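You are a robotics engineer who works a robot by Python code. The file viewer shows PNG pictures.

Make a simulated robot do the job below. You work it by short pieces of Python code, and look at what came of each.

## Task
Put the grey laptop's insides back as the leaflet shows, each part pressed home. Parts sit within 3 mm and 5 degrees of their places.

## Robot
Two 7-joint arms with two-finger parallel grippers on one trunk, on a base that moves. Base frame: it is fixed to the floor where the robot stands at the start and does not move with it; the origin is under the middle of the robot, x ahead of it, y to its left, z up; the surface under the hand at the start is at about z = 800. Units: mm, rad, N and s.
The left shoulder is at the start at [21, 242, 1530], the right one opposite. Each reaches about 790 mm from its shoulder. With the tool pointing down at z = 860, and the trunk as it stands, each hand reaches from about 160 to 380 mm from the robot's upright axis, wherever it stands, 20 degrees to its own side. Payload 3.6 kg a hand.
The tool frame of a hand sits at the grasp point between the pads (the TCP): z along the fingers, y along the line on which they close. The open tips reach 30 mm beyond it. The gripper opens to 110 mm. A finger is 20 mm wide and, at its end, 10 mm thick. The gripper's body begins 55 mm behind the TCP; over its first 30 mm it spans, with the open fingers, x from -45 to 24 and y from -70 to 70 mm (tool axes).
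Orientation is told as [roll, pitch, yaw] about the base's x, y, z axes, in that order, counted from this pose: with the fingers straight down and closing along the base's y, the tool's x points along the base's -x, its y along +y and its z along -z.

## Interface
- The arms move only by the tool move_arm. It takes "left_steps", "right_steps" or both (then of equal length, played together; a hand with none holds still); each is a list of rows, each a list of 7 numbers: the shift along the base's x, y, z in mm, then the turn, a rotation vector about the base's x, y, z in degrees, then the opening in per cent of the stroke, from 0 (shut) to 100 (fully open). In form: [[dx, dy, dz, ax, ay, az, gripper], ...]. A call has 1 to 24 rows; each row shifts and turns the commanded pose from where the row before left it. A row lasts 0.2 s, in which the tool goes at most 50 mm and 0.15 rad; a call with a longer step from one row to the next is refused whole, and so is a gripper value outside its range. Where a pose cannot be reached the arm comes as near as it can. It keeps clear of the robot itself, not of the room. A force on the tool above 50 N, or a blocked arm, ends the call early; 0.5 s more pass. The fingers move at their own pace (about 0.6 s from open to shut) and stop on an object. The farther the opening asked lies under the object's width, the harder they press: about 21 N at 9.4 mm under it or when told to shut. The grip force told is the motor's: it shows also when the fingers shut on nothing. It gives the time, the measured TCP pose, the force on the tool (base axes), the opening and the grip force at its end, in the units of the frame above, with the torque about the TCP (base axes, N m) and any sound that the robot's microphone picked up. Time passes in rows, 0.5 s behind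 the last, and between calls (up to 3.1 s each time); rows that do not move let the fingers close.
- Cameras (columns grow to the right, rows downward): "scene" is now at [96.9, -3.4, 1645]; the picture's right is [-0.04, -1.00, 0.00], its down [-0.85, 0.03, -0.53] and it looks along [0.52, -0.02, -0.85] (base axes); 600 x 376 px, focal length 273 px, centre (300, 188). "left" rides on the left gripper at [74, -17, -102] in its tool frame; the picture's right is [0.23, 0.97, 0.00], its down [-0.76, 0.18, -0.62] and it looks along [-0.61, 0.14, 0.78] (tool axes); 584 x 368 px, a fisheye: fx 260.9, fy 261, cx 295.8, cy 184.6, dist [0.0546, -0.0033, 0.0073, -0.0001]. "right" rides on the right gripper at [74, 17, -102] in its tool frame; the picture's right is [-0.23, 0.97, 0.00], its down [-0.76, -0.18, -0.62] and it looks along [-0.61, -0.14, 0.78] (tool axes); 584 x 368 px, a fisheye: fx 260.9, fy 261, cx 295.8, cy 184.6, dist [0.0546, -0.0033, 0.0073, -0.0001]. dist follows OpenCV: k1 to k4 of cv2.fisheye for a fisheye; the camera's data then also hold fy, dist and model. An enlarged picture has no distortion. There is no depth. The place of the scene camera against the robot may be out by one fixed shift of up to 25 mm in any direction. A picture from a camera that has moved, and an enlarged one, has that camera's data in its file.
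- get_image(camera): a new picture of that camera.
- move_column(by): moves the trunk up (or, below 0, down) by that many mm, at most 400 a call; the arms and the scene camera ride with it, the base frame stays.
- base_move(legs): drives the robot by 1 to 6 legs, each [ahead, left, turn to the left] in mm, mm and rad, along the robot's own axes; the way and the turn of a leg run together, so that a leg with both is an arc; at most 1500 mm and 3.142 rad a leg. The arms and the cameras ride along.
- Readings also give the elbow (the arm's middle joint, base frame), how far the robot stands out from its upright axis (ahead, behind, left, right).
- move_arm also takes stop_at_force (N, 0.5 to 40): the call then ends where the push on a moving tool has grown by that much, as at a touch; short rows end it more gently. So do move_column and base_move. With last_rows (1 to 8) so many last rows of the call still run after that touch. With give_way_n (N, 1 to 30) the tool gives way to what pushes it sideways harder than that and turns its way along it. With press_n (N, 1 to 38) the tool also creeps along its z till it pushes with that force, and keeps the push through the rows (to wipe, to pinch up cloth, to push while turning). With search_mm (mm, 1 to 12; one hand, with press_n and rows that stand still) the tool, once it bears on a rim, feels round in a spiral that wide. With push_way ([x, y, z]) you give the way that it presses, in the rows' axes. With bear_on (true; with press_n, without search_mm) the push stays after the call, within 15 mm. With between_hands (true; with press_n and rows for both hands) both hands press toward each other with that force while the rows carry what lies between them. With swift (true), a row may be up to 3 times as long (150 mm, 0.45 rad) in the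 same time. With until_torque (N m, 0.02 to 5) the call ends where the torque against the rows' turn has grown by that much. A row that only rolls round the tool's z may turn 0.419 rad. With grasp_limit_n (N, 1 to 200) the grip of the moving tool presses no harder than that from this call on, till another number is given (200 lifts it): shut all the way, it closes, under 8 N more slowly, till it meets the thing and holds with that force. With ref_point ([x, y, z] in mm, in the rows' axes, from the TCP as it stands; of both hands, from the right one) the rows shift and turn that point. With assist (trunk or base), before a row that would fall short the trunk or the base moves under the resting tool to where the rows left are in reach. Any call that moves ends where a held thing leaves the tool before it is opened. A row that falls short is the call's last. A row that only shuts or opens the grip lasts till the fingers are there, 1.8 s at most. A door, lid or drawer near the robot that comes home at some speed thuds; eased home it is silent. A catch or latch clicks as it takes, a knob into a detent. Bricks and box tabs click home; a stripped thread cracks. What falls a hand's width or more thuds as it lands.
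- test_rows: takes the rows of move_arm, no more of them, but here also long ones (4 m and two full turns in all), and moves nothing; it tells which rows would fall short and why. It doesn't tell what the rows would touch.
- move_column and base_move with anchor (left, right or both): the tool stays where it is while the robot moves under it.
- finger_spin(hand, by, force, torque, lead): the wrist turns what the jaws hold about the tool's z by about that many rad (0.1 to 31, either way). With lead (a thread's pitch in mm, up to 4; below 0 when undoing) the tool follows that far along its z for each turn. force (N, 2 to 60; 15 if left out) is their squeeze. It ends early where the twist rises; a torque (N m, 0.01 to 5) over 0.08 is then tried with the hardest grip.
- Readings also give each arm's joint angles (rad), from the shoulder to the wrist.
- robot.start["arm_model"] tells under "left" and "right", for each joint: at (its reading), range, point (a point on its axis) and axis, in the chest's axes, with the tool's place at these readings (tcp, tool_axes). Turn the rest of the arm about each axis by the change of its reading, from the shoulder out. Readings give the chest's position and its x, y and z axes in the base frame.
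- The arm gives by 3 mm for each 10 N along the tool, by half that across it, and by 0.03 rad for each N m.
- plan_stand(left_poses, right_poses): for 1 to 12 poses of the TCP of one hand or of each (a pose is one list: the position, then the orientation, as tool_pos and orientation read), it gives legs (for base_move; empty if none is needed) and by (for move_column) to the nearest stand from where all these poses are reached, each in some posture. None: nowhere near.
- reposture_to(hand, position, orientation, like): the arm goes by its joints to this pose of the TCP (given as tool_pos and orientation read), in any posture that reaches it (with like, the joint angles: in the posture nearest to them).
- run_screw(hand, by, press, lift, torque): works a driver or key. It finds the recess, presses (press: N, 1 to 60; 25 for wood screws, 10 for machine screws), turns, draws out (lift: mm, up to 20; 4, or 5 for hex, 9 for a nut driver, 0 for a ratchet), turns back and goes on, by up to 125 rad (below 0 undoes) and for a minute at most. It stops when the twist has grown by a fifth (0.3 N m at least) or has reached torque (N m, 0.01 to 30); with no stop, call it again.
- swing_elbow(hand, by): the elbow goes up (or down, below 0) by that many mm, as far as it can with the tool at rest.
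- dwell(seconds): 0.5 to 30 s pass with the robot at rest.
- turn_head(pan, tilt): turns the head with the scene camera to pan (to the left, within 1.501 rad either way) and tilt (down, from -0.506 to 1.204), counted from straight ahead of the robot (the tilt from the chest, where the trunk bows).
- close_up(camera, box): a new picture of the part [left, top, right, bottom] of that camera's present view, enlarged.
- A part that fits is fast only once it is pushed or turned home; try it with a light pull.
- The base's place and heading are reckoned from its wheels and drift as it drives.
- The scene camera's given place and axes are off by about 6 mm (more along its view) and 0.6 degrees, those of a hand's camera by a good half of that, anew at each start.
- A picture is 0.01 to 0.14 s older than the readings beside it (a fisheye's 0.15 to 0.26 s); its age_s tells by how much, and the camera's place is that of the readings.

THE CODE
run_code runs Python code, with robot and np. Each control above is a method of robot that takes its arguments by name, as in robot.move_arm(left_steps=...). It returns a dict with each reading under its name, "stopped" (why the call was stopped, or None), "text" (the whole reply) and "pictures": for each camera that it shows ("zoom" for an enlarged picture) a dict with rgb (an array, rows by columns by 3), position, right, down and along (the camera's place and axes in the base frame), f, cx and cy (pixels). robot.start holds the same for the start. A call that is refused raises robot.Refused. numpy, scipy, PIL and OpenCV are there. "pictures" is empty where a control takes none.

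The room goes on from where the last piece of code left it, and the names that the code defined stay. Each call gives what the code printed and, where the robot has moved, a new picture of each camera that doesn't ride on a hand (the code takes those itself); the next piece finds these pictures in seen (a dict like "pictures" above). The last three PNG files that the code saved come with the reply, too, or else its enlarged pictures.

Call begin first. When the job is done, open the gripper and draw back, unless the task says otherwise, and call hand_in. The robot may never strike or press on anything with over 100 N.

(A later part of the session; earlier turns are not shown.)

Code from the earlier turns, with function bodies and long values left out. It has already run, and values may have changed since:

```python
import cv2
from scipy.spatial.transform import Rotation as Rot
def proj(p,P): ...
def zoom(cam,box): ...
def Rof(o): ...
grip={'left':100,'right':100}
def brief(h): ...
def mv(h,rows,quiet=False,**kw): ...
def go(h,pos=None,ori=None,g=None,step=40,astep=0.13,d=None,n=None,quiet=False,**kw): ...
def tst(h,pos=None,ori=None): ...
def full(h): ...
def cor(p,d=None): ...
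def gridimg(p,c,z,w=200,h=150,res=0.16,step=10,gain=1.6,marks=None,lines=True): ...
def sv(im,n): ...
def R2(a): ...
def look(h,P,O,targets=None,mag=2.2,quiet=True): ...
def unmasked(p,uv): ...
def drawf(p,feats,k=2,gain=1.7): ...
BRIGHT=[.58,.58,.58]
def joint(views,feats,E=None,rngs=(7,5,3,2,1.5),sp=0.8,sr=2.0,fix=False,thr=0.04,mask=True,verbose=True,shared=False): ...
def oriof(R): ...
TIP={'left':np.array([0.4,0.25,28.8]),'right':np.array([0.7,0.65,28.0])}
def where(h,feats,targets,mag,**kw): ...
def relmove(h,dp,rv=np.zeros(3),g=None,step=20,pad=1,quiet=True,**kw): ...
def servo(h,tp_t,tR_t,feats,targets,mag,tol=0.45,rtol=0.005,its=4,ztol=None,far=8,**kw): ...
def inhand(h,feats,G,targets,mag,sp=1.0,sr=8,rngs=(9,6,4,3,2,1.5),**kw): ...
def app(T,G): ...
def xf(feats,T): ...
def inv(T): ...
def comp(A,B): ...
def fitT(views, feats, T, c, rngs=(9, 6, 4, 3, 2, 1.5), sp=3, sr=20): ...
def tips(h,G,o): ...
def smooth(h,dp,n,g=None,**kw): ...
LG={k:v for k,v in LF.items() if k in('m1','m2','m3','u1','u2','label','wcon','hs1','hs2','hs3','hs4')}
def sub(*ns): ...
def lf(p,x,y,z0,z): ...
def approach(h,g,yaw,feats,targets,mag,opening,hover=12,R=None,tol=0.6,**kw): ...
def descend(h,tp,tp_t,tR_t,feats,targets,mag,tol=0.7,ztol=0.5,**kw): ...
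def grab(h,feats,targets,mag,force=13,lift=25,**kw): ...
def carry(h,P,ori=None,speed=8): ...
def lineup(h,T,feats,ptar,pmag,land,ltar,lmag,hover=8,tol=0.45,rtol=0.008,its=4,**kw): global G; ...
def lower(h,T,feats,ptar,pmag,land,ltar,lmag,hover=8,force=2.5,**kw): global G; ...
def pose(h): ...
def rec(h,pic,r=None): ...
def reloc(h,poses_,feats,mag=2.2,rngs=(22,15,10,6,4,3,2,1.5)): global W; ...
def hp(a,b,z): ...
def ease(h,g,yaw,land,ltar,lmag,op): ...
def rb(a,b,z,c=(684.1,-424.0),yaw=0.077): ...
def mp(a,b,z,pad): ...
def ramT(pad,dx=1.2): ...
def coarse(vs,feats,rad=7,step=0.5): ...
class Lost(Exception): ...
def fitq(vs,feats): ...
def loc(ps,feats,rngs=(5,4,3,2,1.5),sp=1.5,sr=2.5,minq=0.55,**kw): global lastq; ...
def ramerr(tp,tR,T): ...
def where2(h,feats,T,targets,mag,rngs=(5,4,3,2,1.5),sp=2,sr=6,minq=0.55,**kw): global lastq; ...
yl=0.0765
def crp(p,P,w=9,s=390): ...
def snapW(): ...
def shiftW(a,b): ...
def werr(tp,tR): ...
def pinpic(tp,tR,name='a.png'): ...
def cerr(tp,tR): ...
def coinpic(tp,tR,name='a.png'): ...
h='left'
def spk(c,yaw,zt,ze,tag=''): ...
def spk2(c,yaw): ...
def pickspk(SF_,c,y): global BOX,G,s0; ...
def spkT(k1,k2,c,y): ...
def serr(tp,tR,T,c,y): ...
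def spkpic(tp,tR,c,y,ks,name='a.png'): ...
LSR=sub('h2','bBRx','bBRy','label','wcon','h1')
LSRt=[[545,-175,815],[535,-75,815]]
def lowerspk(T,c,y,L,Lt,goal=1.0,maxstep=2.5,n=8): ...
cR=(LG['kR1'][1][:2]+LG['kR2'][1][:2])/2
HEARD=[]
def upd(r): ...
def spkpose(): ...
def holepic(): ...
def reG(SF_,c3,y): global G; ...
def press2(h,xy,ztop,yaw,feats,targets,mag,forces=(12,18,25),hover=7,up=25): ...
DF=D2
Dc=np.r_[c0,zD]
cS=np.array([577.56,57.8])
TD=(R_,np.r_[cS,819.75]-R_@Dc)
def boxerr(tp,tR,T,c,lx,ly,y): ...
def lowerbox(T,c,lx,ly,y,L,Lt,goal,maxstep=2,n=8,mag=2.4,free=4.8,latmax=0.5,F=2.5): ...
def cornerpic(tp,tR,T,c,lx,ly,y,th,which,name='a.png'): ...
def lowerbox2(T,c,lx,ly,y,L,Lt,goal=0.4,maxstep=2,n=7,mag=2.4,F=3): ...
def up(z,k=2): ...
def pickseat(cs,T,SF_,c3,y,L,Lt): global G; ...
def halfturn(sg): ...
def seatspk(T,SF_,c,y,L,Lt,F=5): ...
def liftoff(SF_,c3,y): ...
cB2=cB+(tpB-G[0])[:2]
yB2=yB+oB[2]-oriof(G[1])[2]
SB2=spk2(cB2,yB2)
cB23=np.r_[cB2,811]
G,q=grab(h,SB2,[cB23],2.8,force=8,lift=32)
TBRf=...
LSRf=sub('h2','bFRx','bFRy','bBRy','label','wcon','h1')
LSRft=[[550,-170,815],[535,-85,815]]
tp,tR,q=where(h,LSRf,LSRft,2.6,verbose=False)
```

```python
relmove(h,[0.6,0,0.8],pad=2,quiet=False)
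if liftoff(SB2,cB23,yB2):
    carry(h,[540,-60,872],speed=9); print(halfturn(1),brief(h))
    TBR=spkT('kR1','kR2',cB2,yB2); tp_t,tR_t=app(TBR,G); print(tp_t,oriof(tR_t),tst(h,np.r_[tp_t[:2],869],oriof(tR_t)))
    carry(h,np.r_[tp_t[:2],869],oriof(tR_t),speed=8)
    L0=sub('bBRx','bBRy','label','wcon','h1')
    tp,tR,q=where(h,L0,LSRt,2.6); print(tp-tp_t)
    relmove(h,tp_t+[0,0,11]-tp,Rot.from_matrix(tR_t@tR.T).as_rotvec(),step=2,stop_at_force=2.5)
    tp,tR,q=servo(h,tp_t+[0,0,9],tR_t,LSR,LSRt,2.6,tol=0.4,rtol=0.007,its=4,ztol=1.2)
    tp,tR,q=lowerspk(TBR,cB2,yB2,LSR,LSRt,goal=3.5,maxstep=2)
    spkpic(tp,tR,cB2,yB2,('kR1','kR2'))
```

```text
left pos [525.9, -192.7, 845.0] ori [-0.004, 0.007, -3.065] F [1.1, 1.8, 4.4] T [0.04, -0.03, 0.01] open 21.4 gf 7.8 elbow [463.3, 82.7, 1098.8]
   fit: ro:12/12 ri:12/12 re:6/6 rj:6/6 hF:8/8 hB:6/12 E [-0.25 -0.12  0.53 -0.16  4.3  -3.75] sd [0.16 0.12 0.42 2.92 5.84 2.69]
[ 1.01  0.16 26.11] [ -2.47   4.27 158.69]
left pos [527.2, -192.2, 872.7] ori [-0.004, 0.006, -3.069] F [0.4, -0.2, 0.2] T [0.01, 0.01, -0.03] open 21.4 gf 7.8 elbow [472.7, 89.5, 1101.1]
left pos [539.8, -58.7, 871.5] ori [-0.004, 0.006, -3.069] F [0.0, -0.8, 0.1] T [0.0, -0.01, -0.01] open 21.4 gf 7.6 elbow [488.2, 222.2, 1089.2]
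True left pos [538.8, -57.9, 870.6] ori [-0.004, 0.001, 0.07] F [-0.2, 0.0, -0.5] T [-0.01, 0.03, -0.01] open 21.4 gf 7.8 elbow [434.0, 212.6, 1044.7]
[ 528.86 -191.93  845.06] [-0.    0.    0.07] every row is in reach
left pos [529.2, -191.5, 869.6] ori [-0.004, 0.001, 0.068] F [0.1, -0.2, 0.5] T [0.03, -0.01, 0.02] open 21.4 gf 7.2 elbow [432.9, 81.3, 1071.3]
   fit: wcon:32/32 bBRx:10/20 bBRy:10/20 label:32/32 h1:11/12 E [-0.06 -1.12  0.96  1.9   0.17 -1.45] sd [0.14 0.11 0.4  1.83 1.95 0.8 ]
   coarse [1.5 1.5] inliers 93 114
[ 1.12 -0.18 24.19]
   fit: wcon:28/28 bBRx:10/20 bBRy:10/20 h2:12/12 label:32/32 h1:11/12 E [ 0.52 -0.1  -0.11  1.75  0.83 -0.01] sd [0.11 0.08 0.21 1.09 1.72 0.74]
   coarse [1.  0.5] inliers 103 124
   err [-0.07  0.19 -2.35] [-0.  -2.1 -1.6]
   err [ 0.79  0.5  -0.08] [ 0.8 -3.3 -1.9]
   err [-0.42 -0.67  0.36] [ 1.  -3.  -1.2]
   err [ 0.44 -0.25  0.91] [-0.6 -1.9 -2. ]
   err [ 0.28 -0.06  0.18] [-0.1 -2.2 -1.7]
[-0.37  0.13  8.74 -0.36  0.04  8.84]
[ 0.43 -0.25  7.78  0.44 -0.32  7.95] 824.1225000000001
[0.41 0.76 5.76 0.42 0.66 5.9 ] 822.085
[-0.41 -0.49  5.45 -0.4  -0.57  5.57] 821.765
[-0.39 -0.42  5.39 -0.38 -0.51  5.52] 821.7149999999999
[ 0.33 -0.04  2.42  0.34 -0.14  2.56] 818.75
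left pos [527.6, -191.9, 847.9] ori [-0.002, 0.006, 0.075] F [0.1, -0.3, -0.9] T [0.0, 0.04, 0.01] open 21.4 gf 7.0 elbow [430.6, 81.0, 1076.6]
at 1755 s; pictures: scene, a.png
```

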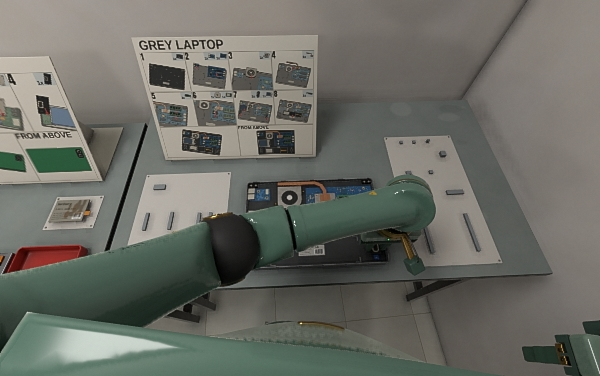

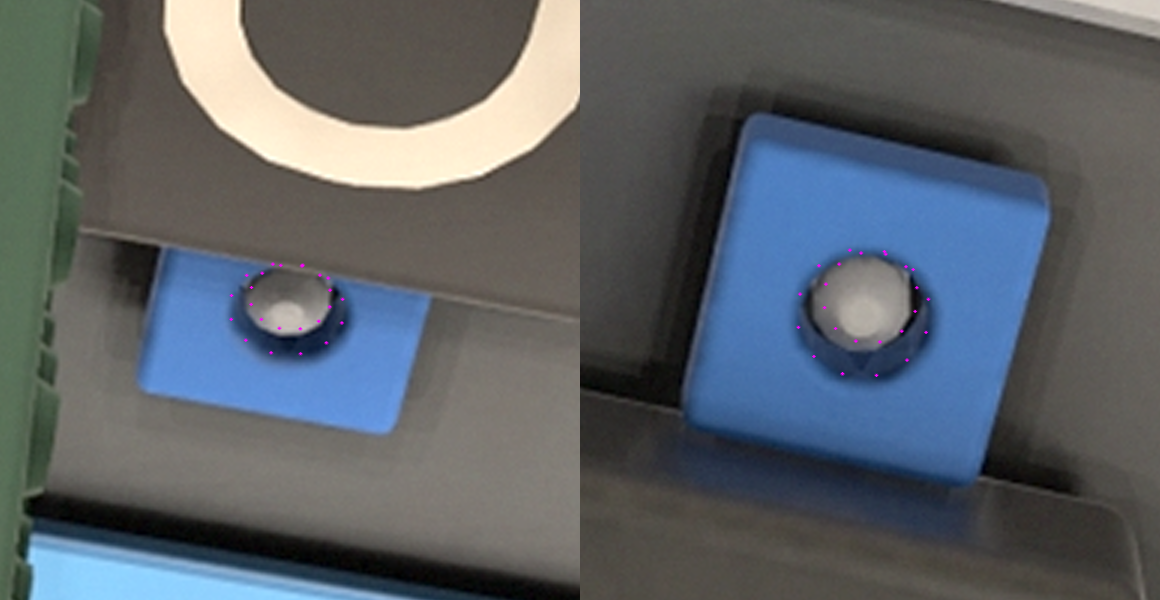

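```python
tp,tR,q=lowerspk(TBR,cB2,yB2,LSR,LSRt,goal=0.5,maxstep=1.8,n=4)
mv(h,[[0,0,0,0,0,0,24.8/1.1]]*6)
r=relmove(h,[0,0,14],step=1.5); print(brief(h))
mv(h,[[0,0,0,0,0,0,0]]*6,grasp_limit_n=16,quiet=True)
q=press2(h,cR,820.8,yl,LSR,LSRt,2.6,forces=(6,14))
sv(np.hstack([drawf(v,LSR,1) for v in q]),'a.png'); print(HEARD)
```

```text
[ 0.34 -0.02  2.42  0.35 -0.13  2.56]
  >> stopped in row 5 (left hand): the force on the tool changed by as much as was asked; the commanded pose now lies on the row's line, as far along as the tool got
[-0.38  0.09  2.22 -0.37  0.    2.35] 818.5450000000001
left pos [527.8, -192.0, 845.7] ori [-0.002, 0.006, 0.075] F [0.1, -0.1, -0.4] T [-0.03, 0.03, 0.06] open 21.4 gf 7.3 elbow [434.0, 79.6, 1078.1]
left pos [528.0, -191.8, 845.3] ori [-0.008, 0.006, 0.074] F [0.0, -0.4, 0.7] T [0.02, 0.01, -0.01] open 24.5 gf 0.1 elbow [432.7, 83.1, 1076.3]
left pos [526.2, -192.6, 860.2] ori [-0.01, 0.006, 0.074] F [-0.4, -0.3, 0.0] T [-0.03, 0.0, -0.01] open 24.5 gf 0.1 elbow [443.6, 87.2, 1081.7]
   fit: wcon:24/28 bBRx:13/17 bBRy:10/20 label:18/31 h1:9/12 E [ 0.77  0.3  -1.1   0.85  2.32  8.99] sd [0.13 0.13 0.43 2.1  2.27 0.89]
   coarse [3.5 2. ] inliers 85 112
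   err [-1.99 -1.74  1.6 ] [  7.   -1.1 -15.8]
   err [ 2.08  1.47 -1.97] [-3.7  0.4 13.4]
   err [0.35 0.33 0.75] [-6.1 -0.1 -0.9]
  >> stopped in row 14 (left hand): the force on the tool changed by as much as was asked; the commanded pose now lies on the row's line, as far along as the tool got
left pos [528.3, -191.6, 848.8] ori [0.004, -0.002, 0.078] F [0.4, 0.1, 0.9] T [0.0, 0.01, -0.02] open 0.0 gf 8.1 elbow [442.7, 83.6, 1079.3]
left pos [528.1, -191.7, 848.8] ori [0.004, -0.002, 0.078] F [1.5, 1.6, 7.4] T [0.02, -0.01, 0.01] open 0.0 gf 8.2 elbow [442.7, 83.6, 1079.3]
6 tip [ 528.45 -191.61  820.62]
left pos [528.2, -192.0, 848.8] ori [0.004, -0.002, 0.076] F [-1.6, 4.8, 14.0] T [0.07, 0.07, 0.0] open 0.0 gf 8.1 elbow [438.9, 79.0, 1082.2]
14 tip [ 528.52 -191.83  820.61]
[(None, 'heard: snap')]
at 1778 s; pictures: scene, a.png
```

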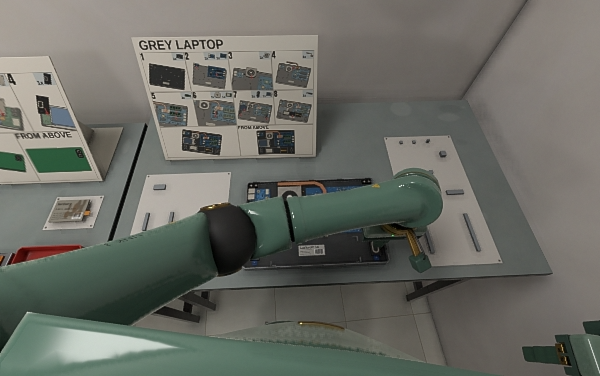

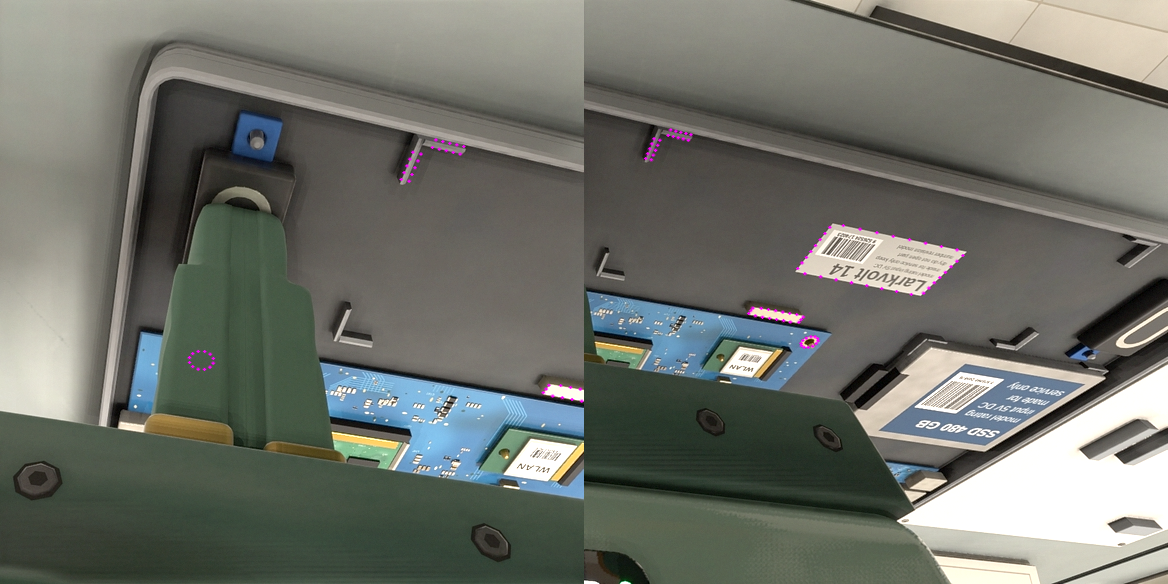

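```python
go(h,[540,-120,900],g=95,quiet=True)
LBb=sub('bFLx','bFLy','bBLx','bBLy','bFRx','bFRy','bBRx','bBRy','label','wcon','h1','h2','Dlab','Dcon')
QB=[]
for Pp,Oo in [([520,-60,885],[0,0,-1.495]),([500,-50,885],[0,0,-2.6]),([540,-50,885],[0,0,0.076])]:
    v=look(h,Pp,Oo,[[515,-54,815]],mag=2.0)
    if v: QB.append(loc(v,LBb)[0])
sv(np.hstack([gridimg(p,[483,-54],824,50,30,0.12,5) for p in QB]),'a.png')
VB=[]
go(h,[540,150,905],[0,0,-0.7],quiet=True)
for Pp,Oo in [([500,270,925],[0,0,0.0]),([490,230,915],[0,0,-1.5]),([490,290,915],[0,0,-1.5]),([470,260,915],[0,0,-2.5]),([510,240,920],[0,0,-0.7])]:
    v=look(h,Pp,Oo,[[487,270,817]],mag=1.5)
    if v: VB.append(cor(v[0]))
sv(np.vstack([gridimg(p,[487,270],817,230,90,0.19,10,lines=False) for p in (VB[0],VB[1])]),'b.png'); print(len(VB))
```

```text
fit: label:32/32 wcon:18/18 bFLx:10/10 bFLy:10/10 bBLy:6/6 bFRx:7/10 bFRy:10/10 bBRx:10/10 bBRy:10/10 h1:12/12 Dlab:12/12 Dcon:10/10 E [ 0.09  0.18  0.65 -0.12 -0.47 -4.67] sd [0.16 0.12 0.11 1.36 2.18 0.53]
   coarse [-0.5  1. ] inliers 150 150
   fit: label:32/32 wcon:18/18 bFLx:10/10 bFLy:10/10 bBLx:10/10 bBLy:10/10 bFRx:5/10 bFRy:10/10 bBRy:10/10 h1:12/12 h2:12/12 Dlab:9/9 Dcon:8/8 E [ 0.2   0.68  0.59  1.35 -0.18 -6.05] sd [0.15 0.1  0.11 1.17 2.   0.45]
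   coarse [1.5 1.5] inliers 160 160
   fit: label:32/32 wcon:18/18 bFLx:5/10 bFLy:10/10 bBLx:5/10 bBLy:10/10 bFRx:10/10 bFRy:10/10 bBRx:10/10 bBRy:10/10 h1:12/12 Dlab:21/21 Dcon:10/10 E [ 0.17 -0.03 -0.25 -0.84 -0.16 -4.38] sd [0.12 0.11 0.09 1.08 1.67 0.54]
   coarse [1.  1.5] inliers 166 173
5
at 1806 s; pictures: scene, a.png, b.png
```

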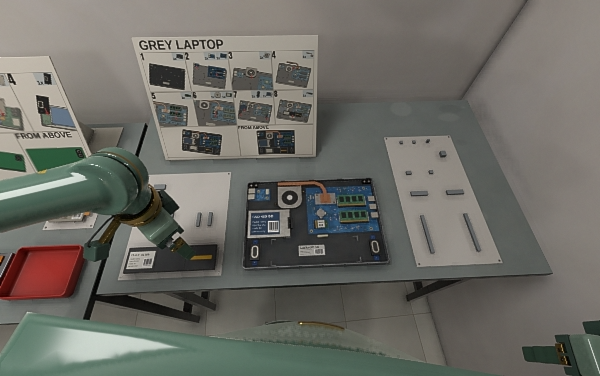

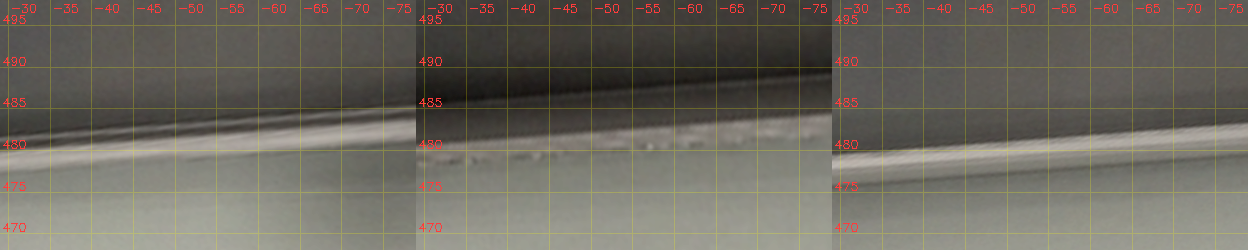

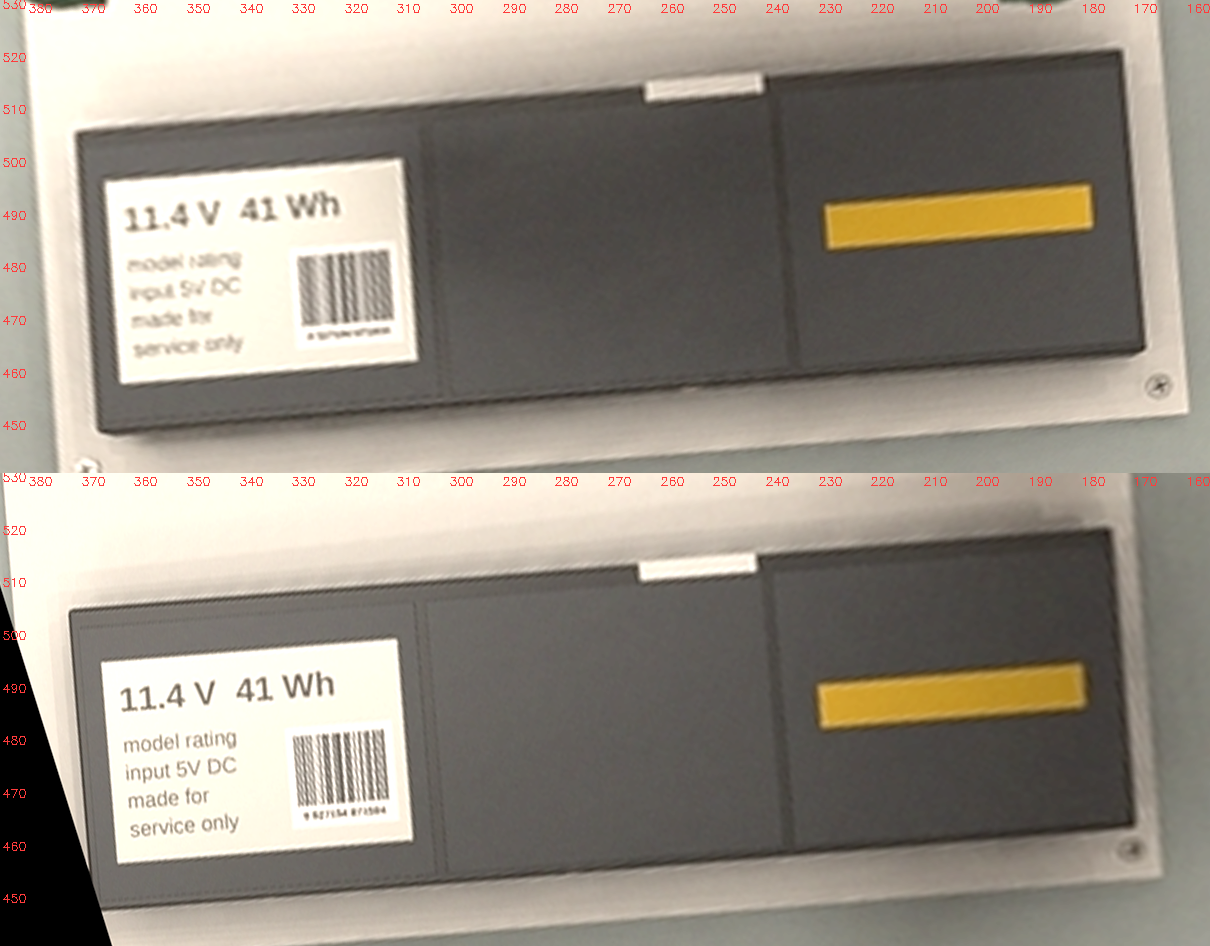

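```python
pr_=[4,4,4,1,1,0.03]
BF={'lab':['r',np.array([480.5,335.4,817,38.5,56.8,0.0775]),pr_,{'n':(8,10),'m':0.9},BRIGHT],
    'yel':['r',np.array([490.8,202.8,817,8.6,50.6,0.0775]),pr_,{'n':(3,10),'m':0.8},[0.75,0.6,-0.25]],
    'tab':['r',np.array([515.3,251.2,817,3.4,22.4,0.0775]),pr_,{'n':(2,6),'sides':'BLR','m':0.6},BRIGHT]}
B2,E_,vb=joint(VB,BF,rngs=(9,6,4,3,2,1.5,1.5,1.5,1.5),sp=1.0,sr=1.5); print(E_.round(2))
a,b=B2['lab'][1],B2['yel'][1]; yT=np.arctan2(a[1]-b[1],a[0]-b[0])-np.pi/2; print(yT,np.linalg.norm(a[:2]-b[:2]))
zT=a[2]; c1=(a[:2]+b[:2])/2
ims=[]
for sx,sy in ((1,1),(1,-1),(-1,-1),(-1,1)):
    P=c1+R2(yT)@[29*sx,100*sy]
    ims.append(np.vstack([gridimg(p,P,zT-1,14,14,0.05,2,marks=[P],lines=False,gain=2) for p in (vb[0],vb[2],vb[3])]))
sv(np.hstack(ims),'a.png'); print(c1)
```

```text
lab [480.027, 335.226, 816.833, 38.469, 56.553, 0.079] 5 inl 1.00 med 0.04
yel [490.466, 202.807, 816.451, 8.46, 50.741, 0.078] 5 inl 1.00 med 0.04
tab [514.996, 251.185, 816.493, 3.41, 22.561, 0.08] 5 inl 1.00 med 0.06
[[-0.33 -0.01 -0.52 -0.09  0.04 -0.16]
 [ 0.74 -0.99  0.24 -0.08 -0.13 -0.71]
 [ 1.01  0.83 -0.57  0.23 -0.21  0.45]
 [-1.11 -0.27  0.6   0.08  0.21 -0.24]
 [-0.24  0.46  0.32 -0.11  0.04  0.64]]
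0.07866484310891453 132.8299822724636
[485.25 269.02]
at 1806 s; pictures: a.png
```

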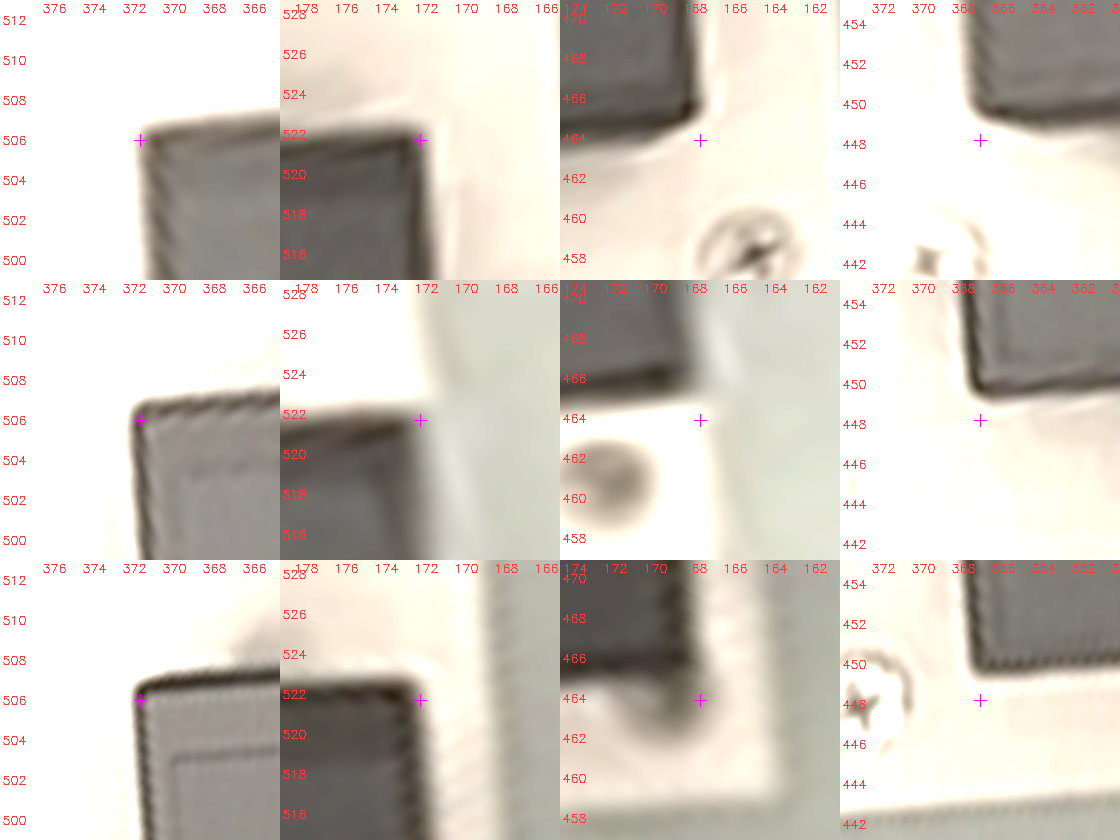

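```python
print([np.round(p['position']) for p in vb])
def edgeoff(p,c,yaw,side,z,half,ts,rng=4):
    # offset of the dark-to-bright edge along the outward normal
    n={'F':[1,0],'B':[-1,0],'L':[0,1],'R':[0,-1]}[side]; n=R2(yaw)@n; t=np.array([-n[1],n[0]]); s=np.arange(-rng,rng,0.05); out=[]
    g=cv2.cvtColor(p['rgb'],cv2.COLOR_RGB2GRAY).astype(np.float32)
    for t_ in ts:
        P=np.c_[c+np.outer(half+s,n)+t_*t,np.full(len(s),z)]; uv=proj(p,P).astype(np.float32)
        if uv.min()<2 or uv.max()>581 or not unmasked(p,uv[[0,-1]]).all(): continue
        v=cv2.remap(g,uv[None,:,0],uv[None,:,1],cv2.INTER_CUBIC)[0]; d=np.convolve(np.gradient(v),np.ones(9)/9,'same'); d[:6]=d[-6:]=0; k=np.argmax(d)
        w=np.clip(d[max(k-12,0):k+13],0,None); out.append((s[max(k-12,0):k+13]*w).sum()/w.sum())
    return (round(float(np.median(out))+half,2),len(out)) if out else None
c2=c1+R2(yT)@[1.0,0]
for z_ in (816.5,815.5):
  for side,half,ts in (('F',29,[-90,-70,-50,10,30,50,70,90]),('B',29,np.arange(-90,91,20)),('L',100,np.arange(-22,23,6)),('R',100,np.arange(-22,23,6))):
    print(z_,side,[edgeoff(p,c2,yT,side,z_,half,ts) for p in vb])
```

```text
[array([ 422.,  253., 1031.]), array([ 468.,  305., 1021.]), array([ 468.,  368., 1022.]), array([ 523.,  320., 1020.]), array([ 440.,  276., 1028.])]
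816.5 F [(28.59, 7), (28.86, 8), (28.84, 8), (29.29, 8), (28.62, 8)]
816.5 B [(29.53, 10), (29.09, 10), (28.97, 10), (28.61, 10), (29.37, 10)]
816.5 L [(100.01, 8), (100.3, 4), (100.58, 8), (100.28, 8), (100.13, 8)]
816.5 R [(99.96, 8), (99.67, 8), (99.37, 8), (99.65, 3), (99.74, 7)]
815.5 F [(29.01, 8), (29.08, 8), (29.05, 8), (29.22, 8), (29.0, 8)]
815.5 B [(29.37, 10), (29.16, 10), (29.07, 10), (28.98, 10), (29.29, 10)]
815.5 L [(100.5, 8), (100.61, 5), (100.59, 8), (100.52, 8), (100.56, 8)]
815.5 R [(100.36, 8), (100.29, 8), (100.37, 8), (100.37, 4), (100.18, 7)]
at 1806 s; pictures: none, as the robot has not moved
```

```python
BF=B2; cT=c2+R2(yT)@[0,0.1]; Tc=np.r_[cT,809.9]   # centre of the underside
Bt=[np.r_[cT+R2(yT)@[0,62],816],np.r_[cT+R2(yT)@[0,-30],816]]
gT=np.r_[cT+R2(yT)@[0,4.5],811.7]
print(tst(h,[515,-50,843],[0,0.11,-1.495]),tst(h,[515,-50,843],oriof(Rot.from_rotvec(np.r_[R2(yl)@[0,0.11],0]).as_matrix()@Rof([0,0,-1.495]))))
(tp,tR,q),tp_t,tR_t=approach(h,gT,yT-np.pi/2,BF,Bt,2.4,66,hover=14)
tp,tR,q=descend(h,tp,tp_t,tR_t,BF,Bt,2.4,tol=0.7,ztol=0.5)
print(tp+tR@TIP[h],gT,oriof(tR),brief(h))
sv(np.hstack([drawf(v,BF,1) for v in q]),'a.png')
```

```text
every row is in reach every row is in reach
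every row is in reach
   fit: lab:51/51 yel:23/23 tab:17/20 E [ 0.35 -0.53 -0.97  4.08  0.85 -0.66] sd [0.1  0.07 0.11 1.67 2.32 0.57]
   coarse [-1.  1.] inliers 93 93
   err [-0.9  -1.71  0.36] [-2.8  0.7  0.8]
   err [-0.    0.39  0.07] [-3.   0.5  1. ]
   fit: lab:49/49 tab:14/18 yel:13/13 E [ 0.47 -0.19 -0.83  3.43  0.74 -1.56] sd [0.07 0.05 0.1  1.68 2.3  0.63]
   coarse [-0.5 -1. ] inliers 79 80
   err [ 0.06 -0.27 -0.1 ] [-3.1 -0.7  0.8]
[485.8  274.04 811.8 ] [485.88 273.68 811.7 ] [-0.    0.   -1.49] left pos [485.4, 274.3, 839.5] ori [0.002, 0.001, -1.493] F [-1.4, 0.0, 0.0] T [0.01, 0.01, -0.01] open 66.3 gf 0.0 elbow [333.0, 476.2, 1174.5]
at 1814 s; pictures: scene, a.png
```

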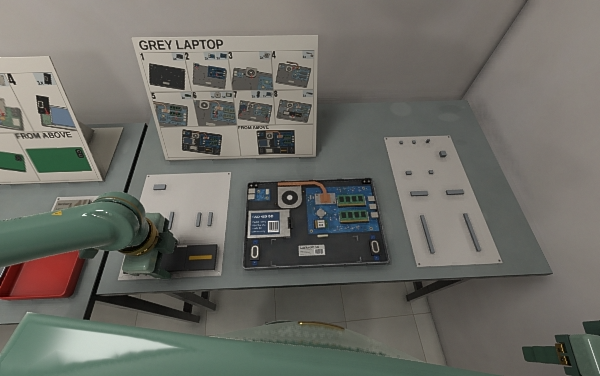

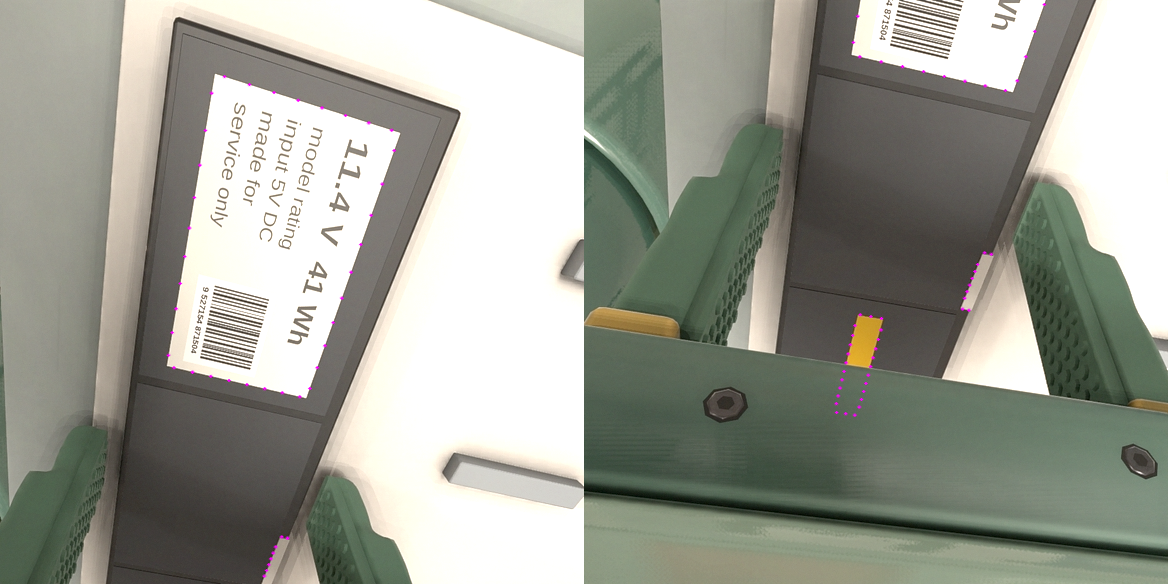

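```python
G,q=grab(h,BF,Bt,2.4,force=21,lift=8)
if G is not None:
    r=upd(robot.dwell(seconds=5)); print(brief(h))
    G2,q=inhand(h,BF,G,Bt,2.4,verbose=False); print(G2[0]-G[0],(oriof(G2[1])-oriof(G[1]))*1000); G=G2
    print(tips(h,G,58),oriof(G[1])*1000)
sv(np.hstack([drawf(v,BF,1) for v in q]),'a.png')
```

```text
left pos [485.4, 274.2, 839.4] ori [0.007, 0.0, -1.492] F [0.3, -0.3, 1.3] T [-0.02, 0.08, 0.03] open 57.7 gf 20.3 elbow [331.7, 473.6, 1176.3]
   fit: lab:50/50 tab:13/17 yel:13/13 E [ 0.42 -0.23 -0.79  6.44  4.77 -1.25] sd [0.12 0.06 0.1  2.05 4.85 0.67]
   coarse [-0.5  1. ] inliers 77 80
after 4 mm [ 0.06 -0.02  0.  ] [-2.04  0.4  -0.07]
   fit: lab:49/49 tab:14/18 yel:11/11 E [ 0.03  0.    0.   -0.09  0.97  0.01] sd [0.13 0.06 0.1  2.07 4.83 0.68]
after lift [ 0.09 -0.01  0.01] [-3.01  0.39 -0.07]
left pos [485.4, 274.2, 848.2] ori [0.009, 0.0, -1.492] F [-0.8, 0.8, -1.4] T [0.02, 0.01, -0.01] open 57.7 gf 20.7 elbow [335.3, 475.3, 1183.3]
left pos [484.8, 275.0, 848.8] ori [0.009, 0.0, -1.492] F [-0.1, -0.2, -2.5] T [0.02, 0.01, 0.0] open 57.7 gf 21.1 elbow [335.3, 475.3, 1183.3]
[0.01 0.   0.  ] [-0.5   0.03 -0.03]
[811.15 811.28 811.   811.14] [   -2.55     6.58 -1492.96]
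at 1826 s; pictures: scene, a.png
```

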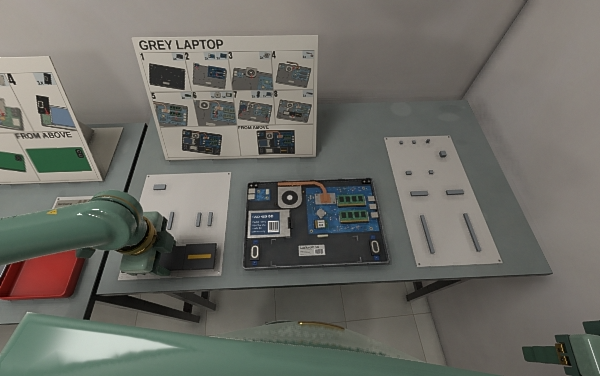

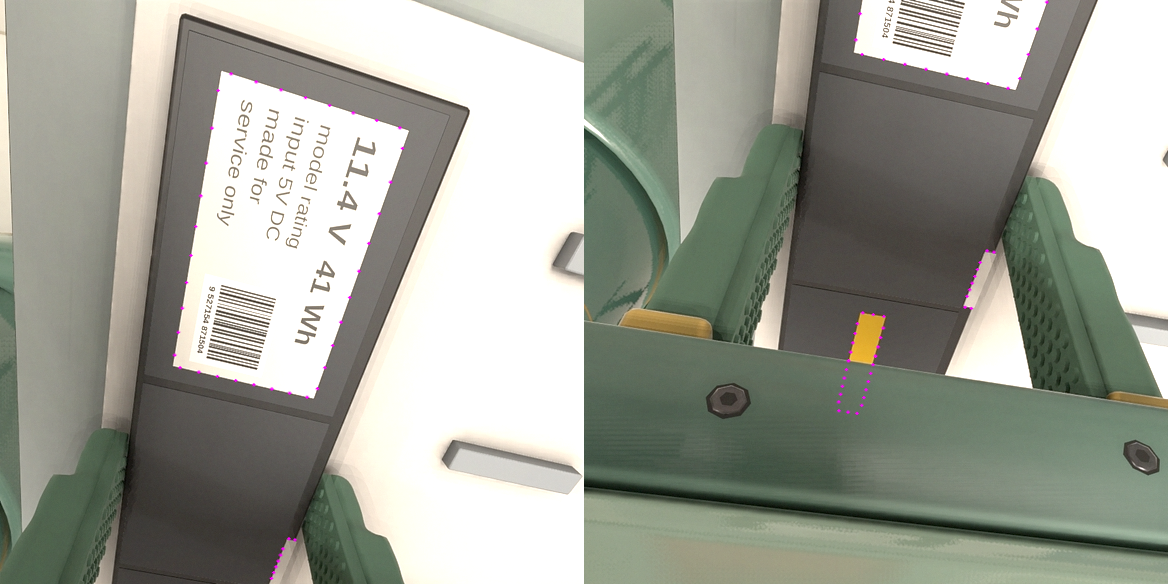

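```python
cBay=np.array([515.31,-54.4]); yBay=0.0763
R_=Rot.from_euler('z',yBay-yT).as_matrix(); TB=(R_,np.r_[cBay,812.75]-R_@Tc)
def tiltT(th,z0,du=-0.25):
    ax=np.r_[R2(yBay)@[0,1],0]; R=Rot.from_rotvec(ax*th).as_matrix(); p0=np.r_[cBay+R2(yBay)@[29,0],812.75]; p1=np.r_[cBay+R2(yBay)@[29+du,0],z0]
    return comp((R,p1-R@p0),TB)
TBt=tiltT(0.104,816.4); tp_t,tR_t=app(TBt,G); print(tp_t,oriof(tR_t),tips(h,(tp_t,tR_t),58))
smooth(h,[0,0,16],10,quiet=True)
tp_f,tR_f=app(TB,G)
t=tst(h,np.r_[tp_t[:2],866],oriof(tR_f)); print(t)
if 'every' in t:
    carry(h,np.r_[tp_t[:2],866],oriof(tR_f),speed=7)
    G2,q=inhand(h,BF,G,Bt,2.4,verbose=False); print(G2[0]-G[0],(oriof(G2[1])-oriof(G[1]))*1000); G=G2
    LT=sub('bFLx','bFLy','bBLx','bBLy','h1','Dlab','Dcon','kL1','kL2','sBRx','sBRy'); LTt=[[520,45,815],[570,-5,815]]
    tp,tR,q=where(h,LT,LTt,2.4); print(tp-tp_t)
    sv(np.hstack([drawf(v,LT,1) for v in q]),'a.png'); sv(cv2.resize(full(h)['rgb'],None,fx=2,fy=2),'b.png')
```

```text
[517.78 -49.88 849.31] [-0.11  0.01 -1.5 ] [823.67 823.8  817.5  817.63]
every row is in reach
left pos [517.6, -48.1, 865.8] ori [-0.001, 0.003, -1.494] F [0.2, -0.2, -2.6] T [-0.02, -0.01, 0.03] open 57.7 gf 20.9 elbow [440.1, 230.3, 1051.3]
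[ 0.01 -0.   -0.01] [-0.71  0.21 -0.29]
   fit: bBLy:10/10 h1:10/10 Dlab:50/50 Dcon:20/20 E [ 0.15 -0.11  0.06 -1.07  1.69 -2.43] sd [0.15 0.15 0.22 1.87 1.72 1.17]
   coarse [0. 1.] inliers 94 188
Traceback (most recent call last):
  File "code194", line 14, in <module>
    tp,tR,q=where(h,LT,LTt,2.4); print(tp-tp_t)
            ~~~~~^^^^^^^^^^^^^^
  File "code38", line 12, in where
    q=loc(shots(h,targets,mag),feats,**kw); tp,tR=toolof(q[0]); return tp,tR,q
  File "code87", line 38, in loc
    global lastq; lastq=q; raise Lost(f'{i}/{n} coarse {d}')
                           ^^^^^^^^^^^^^^^^^^^^^^^^^^^^^^^^^
Lost: 94/188 coarse [0. 1. 0.]
at 1839 s; pictures: scene, 3850_zoom.png, 3853_zoom.png, 3854_zoom.png
```

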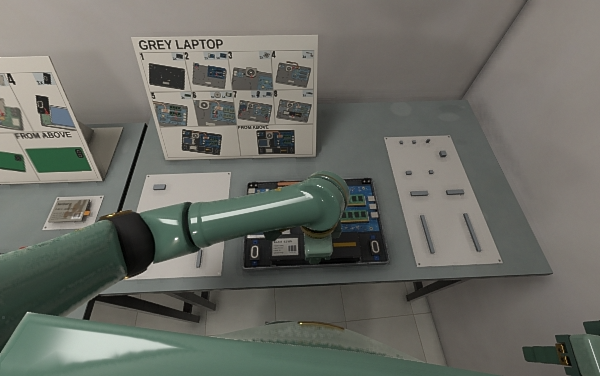

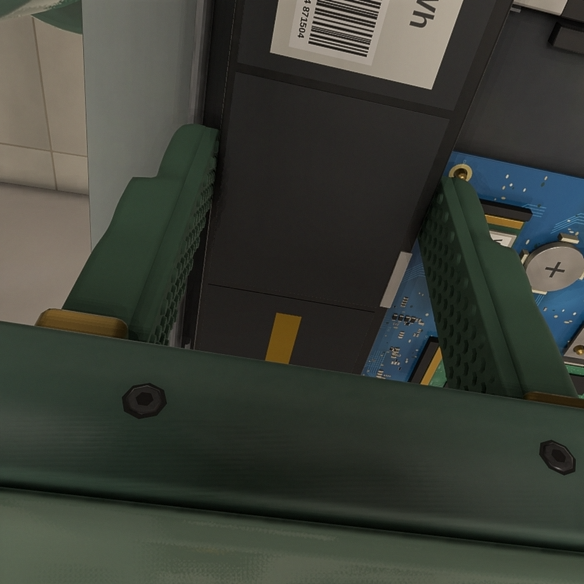

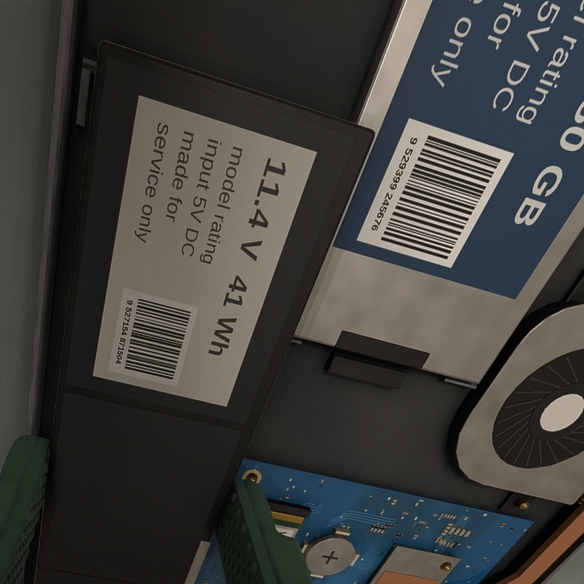

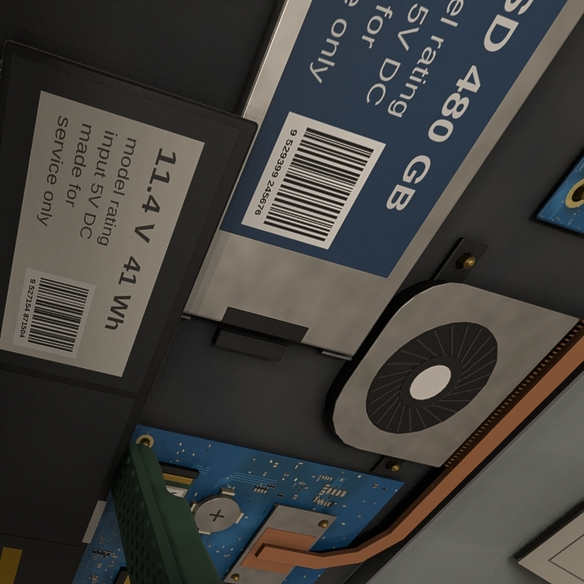

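```python
Lch=sub('bFLx','bFLy','bBLx','bBLy','bFRx','bFRy','bBRx','bBRy','label','wcon','h1','h2')
_,_,QB2=joint(QB,Lch,rngs=(2,1.5,1.5),sp=1,sr=2,fix=True,verbose=False)
for p in QB2:
    Tm=fitT([p],DF,TD,Dc,rngs=(3,2,1.5),sp=[1,1,0.1],sr=[0.5,0.5,5]); print((Tm[0]@Dc+Tm[1]-(TD[0]@Dc+TD[1])).round(2),(Rot.from_matrix(Tm[0]@TD[0].T).as_rotvec()*1000).round(1))
LG['Dbar']=xf({'bar':DF['bar']},TD)['bar']
LT=sub('bBLy','h1','Dlab','Dcon','Dbar','Fhub','Fdisc'); LTt=[[520,35,815],[585,-5,815]]
tp,tR,q=where(h,LT,LTt,2.4); print(tp-tp_t)
sv(np.hstack([drawf(v,LT,1) for v in q]),'a.png')
```

```text
fit: lab:12/12 con:10/10 bar:14/14 E [-0.12 -0.11  0.01 -0.01 -0.    1.14] sd [0.09 0.05 0.1  0.5  0.5  2.51]
[ 0.13  0.1  -0.01] [ 0.   0.  -1.1]
   fit: lab:9/9 con:8/8 bar:7/7 E [-0.05 -0.11  0.   -0.    0.    1.4 ] sd [0.08 0.06 0.1  0.5  0.5  2.69]
[ 0.05  0.11 -0.  ] [ 0.  -0.  -1.4]
   fit: lab:21/21 con:10/10 E [-0.02 -0.01  0.01 -0.01 -0.02  1.96] sd [0.13 0.13 0.1  0.5  0.5  2.91]
[ 0.02  0.01 -0.01] [ 0.  0. -2.]
   fit: bBLy:10/10 h1:9/9 Fdisc:18/18 Fhub:16/16 Dlab:45/49 Dcon:20/20 Dbar:40/40 E [-0.18  0.4   0.05 -1.96 -3.23 -3.09] sd [0.1  0.12 0.2  1.78 1.23 0.72]
   coarse [0.  0.5] inliers 162 162
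[ 0.68  1.55 17.78]
at 1840 s; pictures: scene, a.png
```

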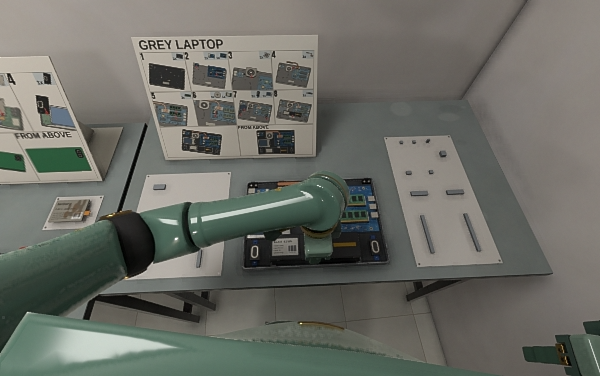

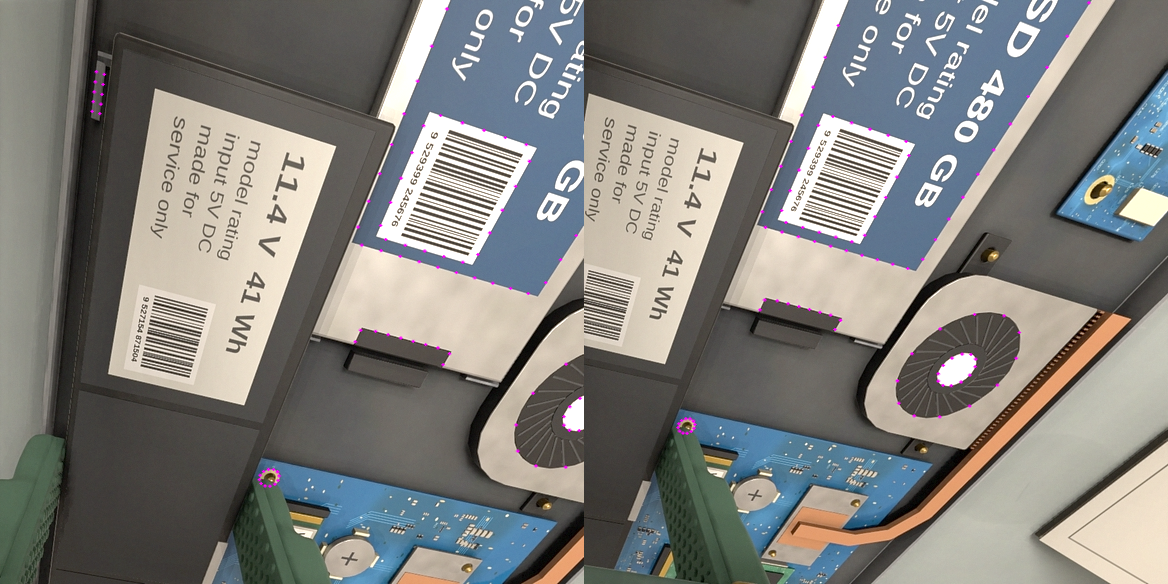

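```python
Rz=Rot.from_euler('z',-0.0014).as_matrix(); c3_=np.r_[cS,819.75]; TD2=comp((Rz,c3_+[0.07,0.08,0]-Rz@c3_),TD)
for k_ in ('lab','con','bar'): LG['D'+k_]=xf({k_:DF[k_]},TD2)[k_]
LT=sub('bBLy','h1','Dlab','Dcon','Dbar','Fhub','Fdisc')
tp_t,tR_t=app(TBt,G)
tp,tR,q=where(h,LT,LTt,2.4,verbose=False)
rv=Rot.from_matrix(tR_t@tR.T).as_rotvec(); dp=tp_t+[0,0,9]-tp; n=14
r=mv(h,[list(dp/n)+list(np.degrees(rv)/n)+[grip[h]]]*n+[[0,0,0,0,0,0,grip[h]]]*2,stop_at_force=3)
def baterr(tp,tR,T):
    Tn=comp((tR,tp),inv((G[1],G[0]))); P=np.array([np.r_[cT+R2(yT)@[29*a,100*b],809.9] for a,b in ((1,1),(1,-1),(-1,1),(-1,-1))])
    return (P@Tn[0].T+Tn[1]-(P@T[0].T+T[1])).round(2)
def batstep(goal,n=6,tol=0.45,maxstep=3):
    tp,tR,q=where(h,LT,LTt,2.4,verbose=False)
    for k in range(n+1):
        e=baterr(tp,tR,TBt); tp_t,tR_t=app(TBt,G); rv=Rot.from_matrix(tR_t@tR.T).as_rotvec(); m=e.mean(0)
        print('mean',m.round(2),'rot',(-rv*1000).round(1),'farL',e[0],'farR',e[1],'tips',tips(h,(tp,tR),58))
        if (np.abs(e[:,:2]).max()<tol and abs(m[2]-goal)<0.6 and abs(rv[0])<0.005) or k==n: break
        rv=rv*(np.abs(rv)>[0.004,0.008,0.002])*0.6
        lever=-np.cross(rv,(tR@(G[1].T@(Tc-G[0]))))
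        r=relmove(h,np.r_[-m[:2]*0.6,np.clip((goal-m[2])*0.8,-maxstep,maxstep)]+lever,rv,step=0.7,stop_at_force=3)
        tp,tR,q=where(h,LT,LTt,2.4,verbose=False)
        if r['stopped']: print(baterr(tp,tR,TBt),tips(h,(tp,tR),58)); break
    print(brief(h)); return tp,tR,q
G2,_=inhand(h,BF,G,Bt,2.4,verbose=False); print(G2[0]-G[0],(oriof(G2[1])-oriof(G[1]))*1000); G=G2
tp,tR,q=batstep(5,n=6)
sv(np.hstack([drawf(v,LT,1) for v in q]),'a.png')
z=zoom('scene',[240,215,400,285]); sv(cv2.resize(z['rgb'],None,fx=2,fy=2),'b.png')
```

```text
left pos [519.7, -49.4, 858.7] ori [-0.108, 0.005, -1.495] F [0.6, -0.1, -2.8] T [-0.02, -0.01, -0.03] open 57.7 gf 20.9 elbow [441.8, 223.4, 1056.2]
[ 0.01 -0.   -0.01] [-0.19  0.03 -0.02]
mean [ 0.86  0.28 10.19] rot [-3.  -0.9 -2. ] farL [1.07 0.23 9.9 ] farR [ 0.67  0.2  10.52] tips [833.87 833.94 827.68 827.76]
mean [0.47 1.05 7.56] rot [-4.4  0.2 -1.7] farL [0.64 1.   7.11] farR [0.31 0.98 7.99] tips [831.28 831.33 825.03 825.08]
mean [-0.05 -0.14  5.34] rot [-5.5  0.8 -1.9] farL [ 0.14 -0.2   4.76] farR [-0.24 -0.22  5.85] tips [829.08 829.11 822.8  822.82]
mean [ 0.16 -0.25  4.12] rot [ 4.  -0.8 -2.5] farL [ 0.42 -0.3   4.55] farR [-0.08 -0.33  3.76] tips [827.75 827.97 821.6  821.81]
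mean [-0.47  0.7   5.33] rot [ 4.7 -0.1 -1.8] farL [-0.29  0.67  5.81] farR [-0.65  0.65  4.88] tips [828.97 829.2  822.78 823.01]
mean [-0.13 -0.36  4.35] rot [ 0.3 -0.5  2.5] farL [-0.38 -0.3   4.38] farR [ 0.11 -0.26  4.34] tips [828.02 828.15 821.82 821.96]
mean [ 0.12 -0.36  5.36] rot [ 1.3 -0.3  3. ] farL [-0.18 -0.3   5.5 ] farR [ 0.42 -0.25  5.25] tips [829.03 829.18 822.83 822.99]
left pos [518.2, -50.5, 853.8] ori [-0.109, 0.009, -1.491] F [-0.1, 0.4, -1.0] T [0.0, 0.01, 0.01] open 57.7 gf 21.3 elbow [441.0, 223.6, 1055.2]
at 1854 s; pictures: scene, a.png, b.png
```

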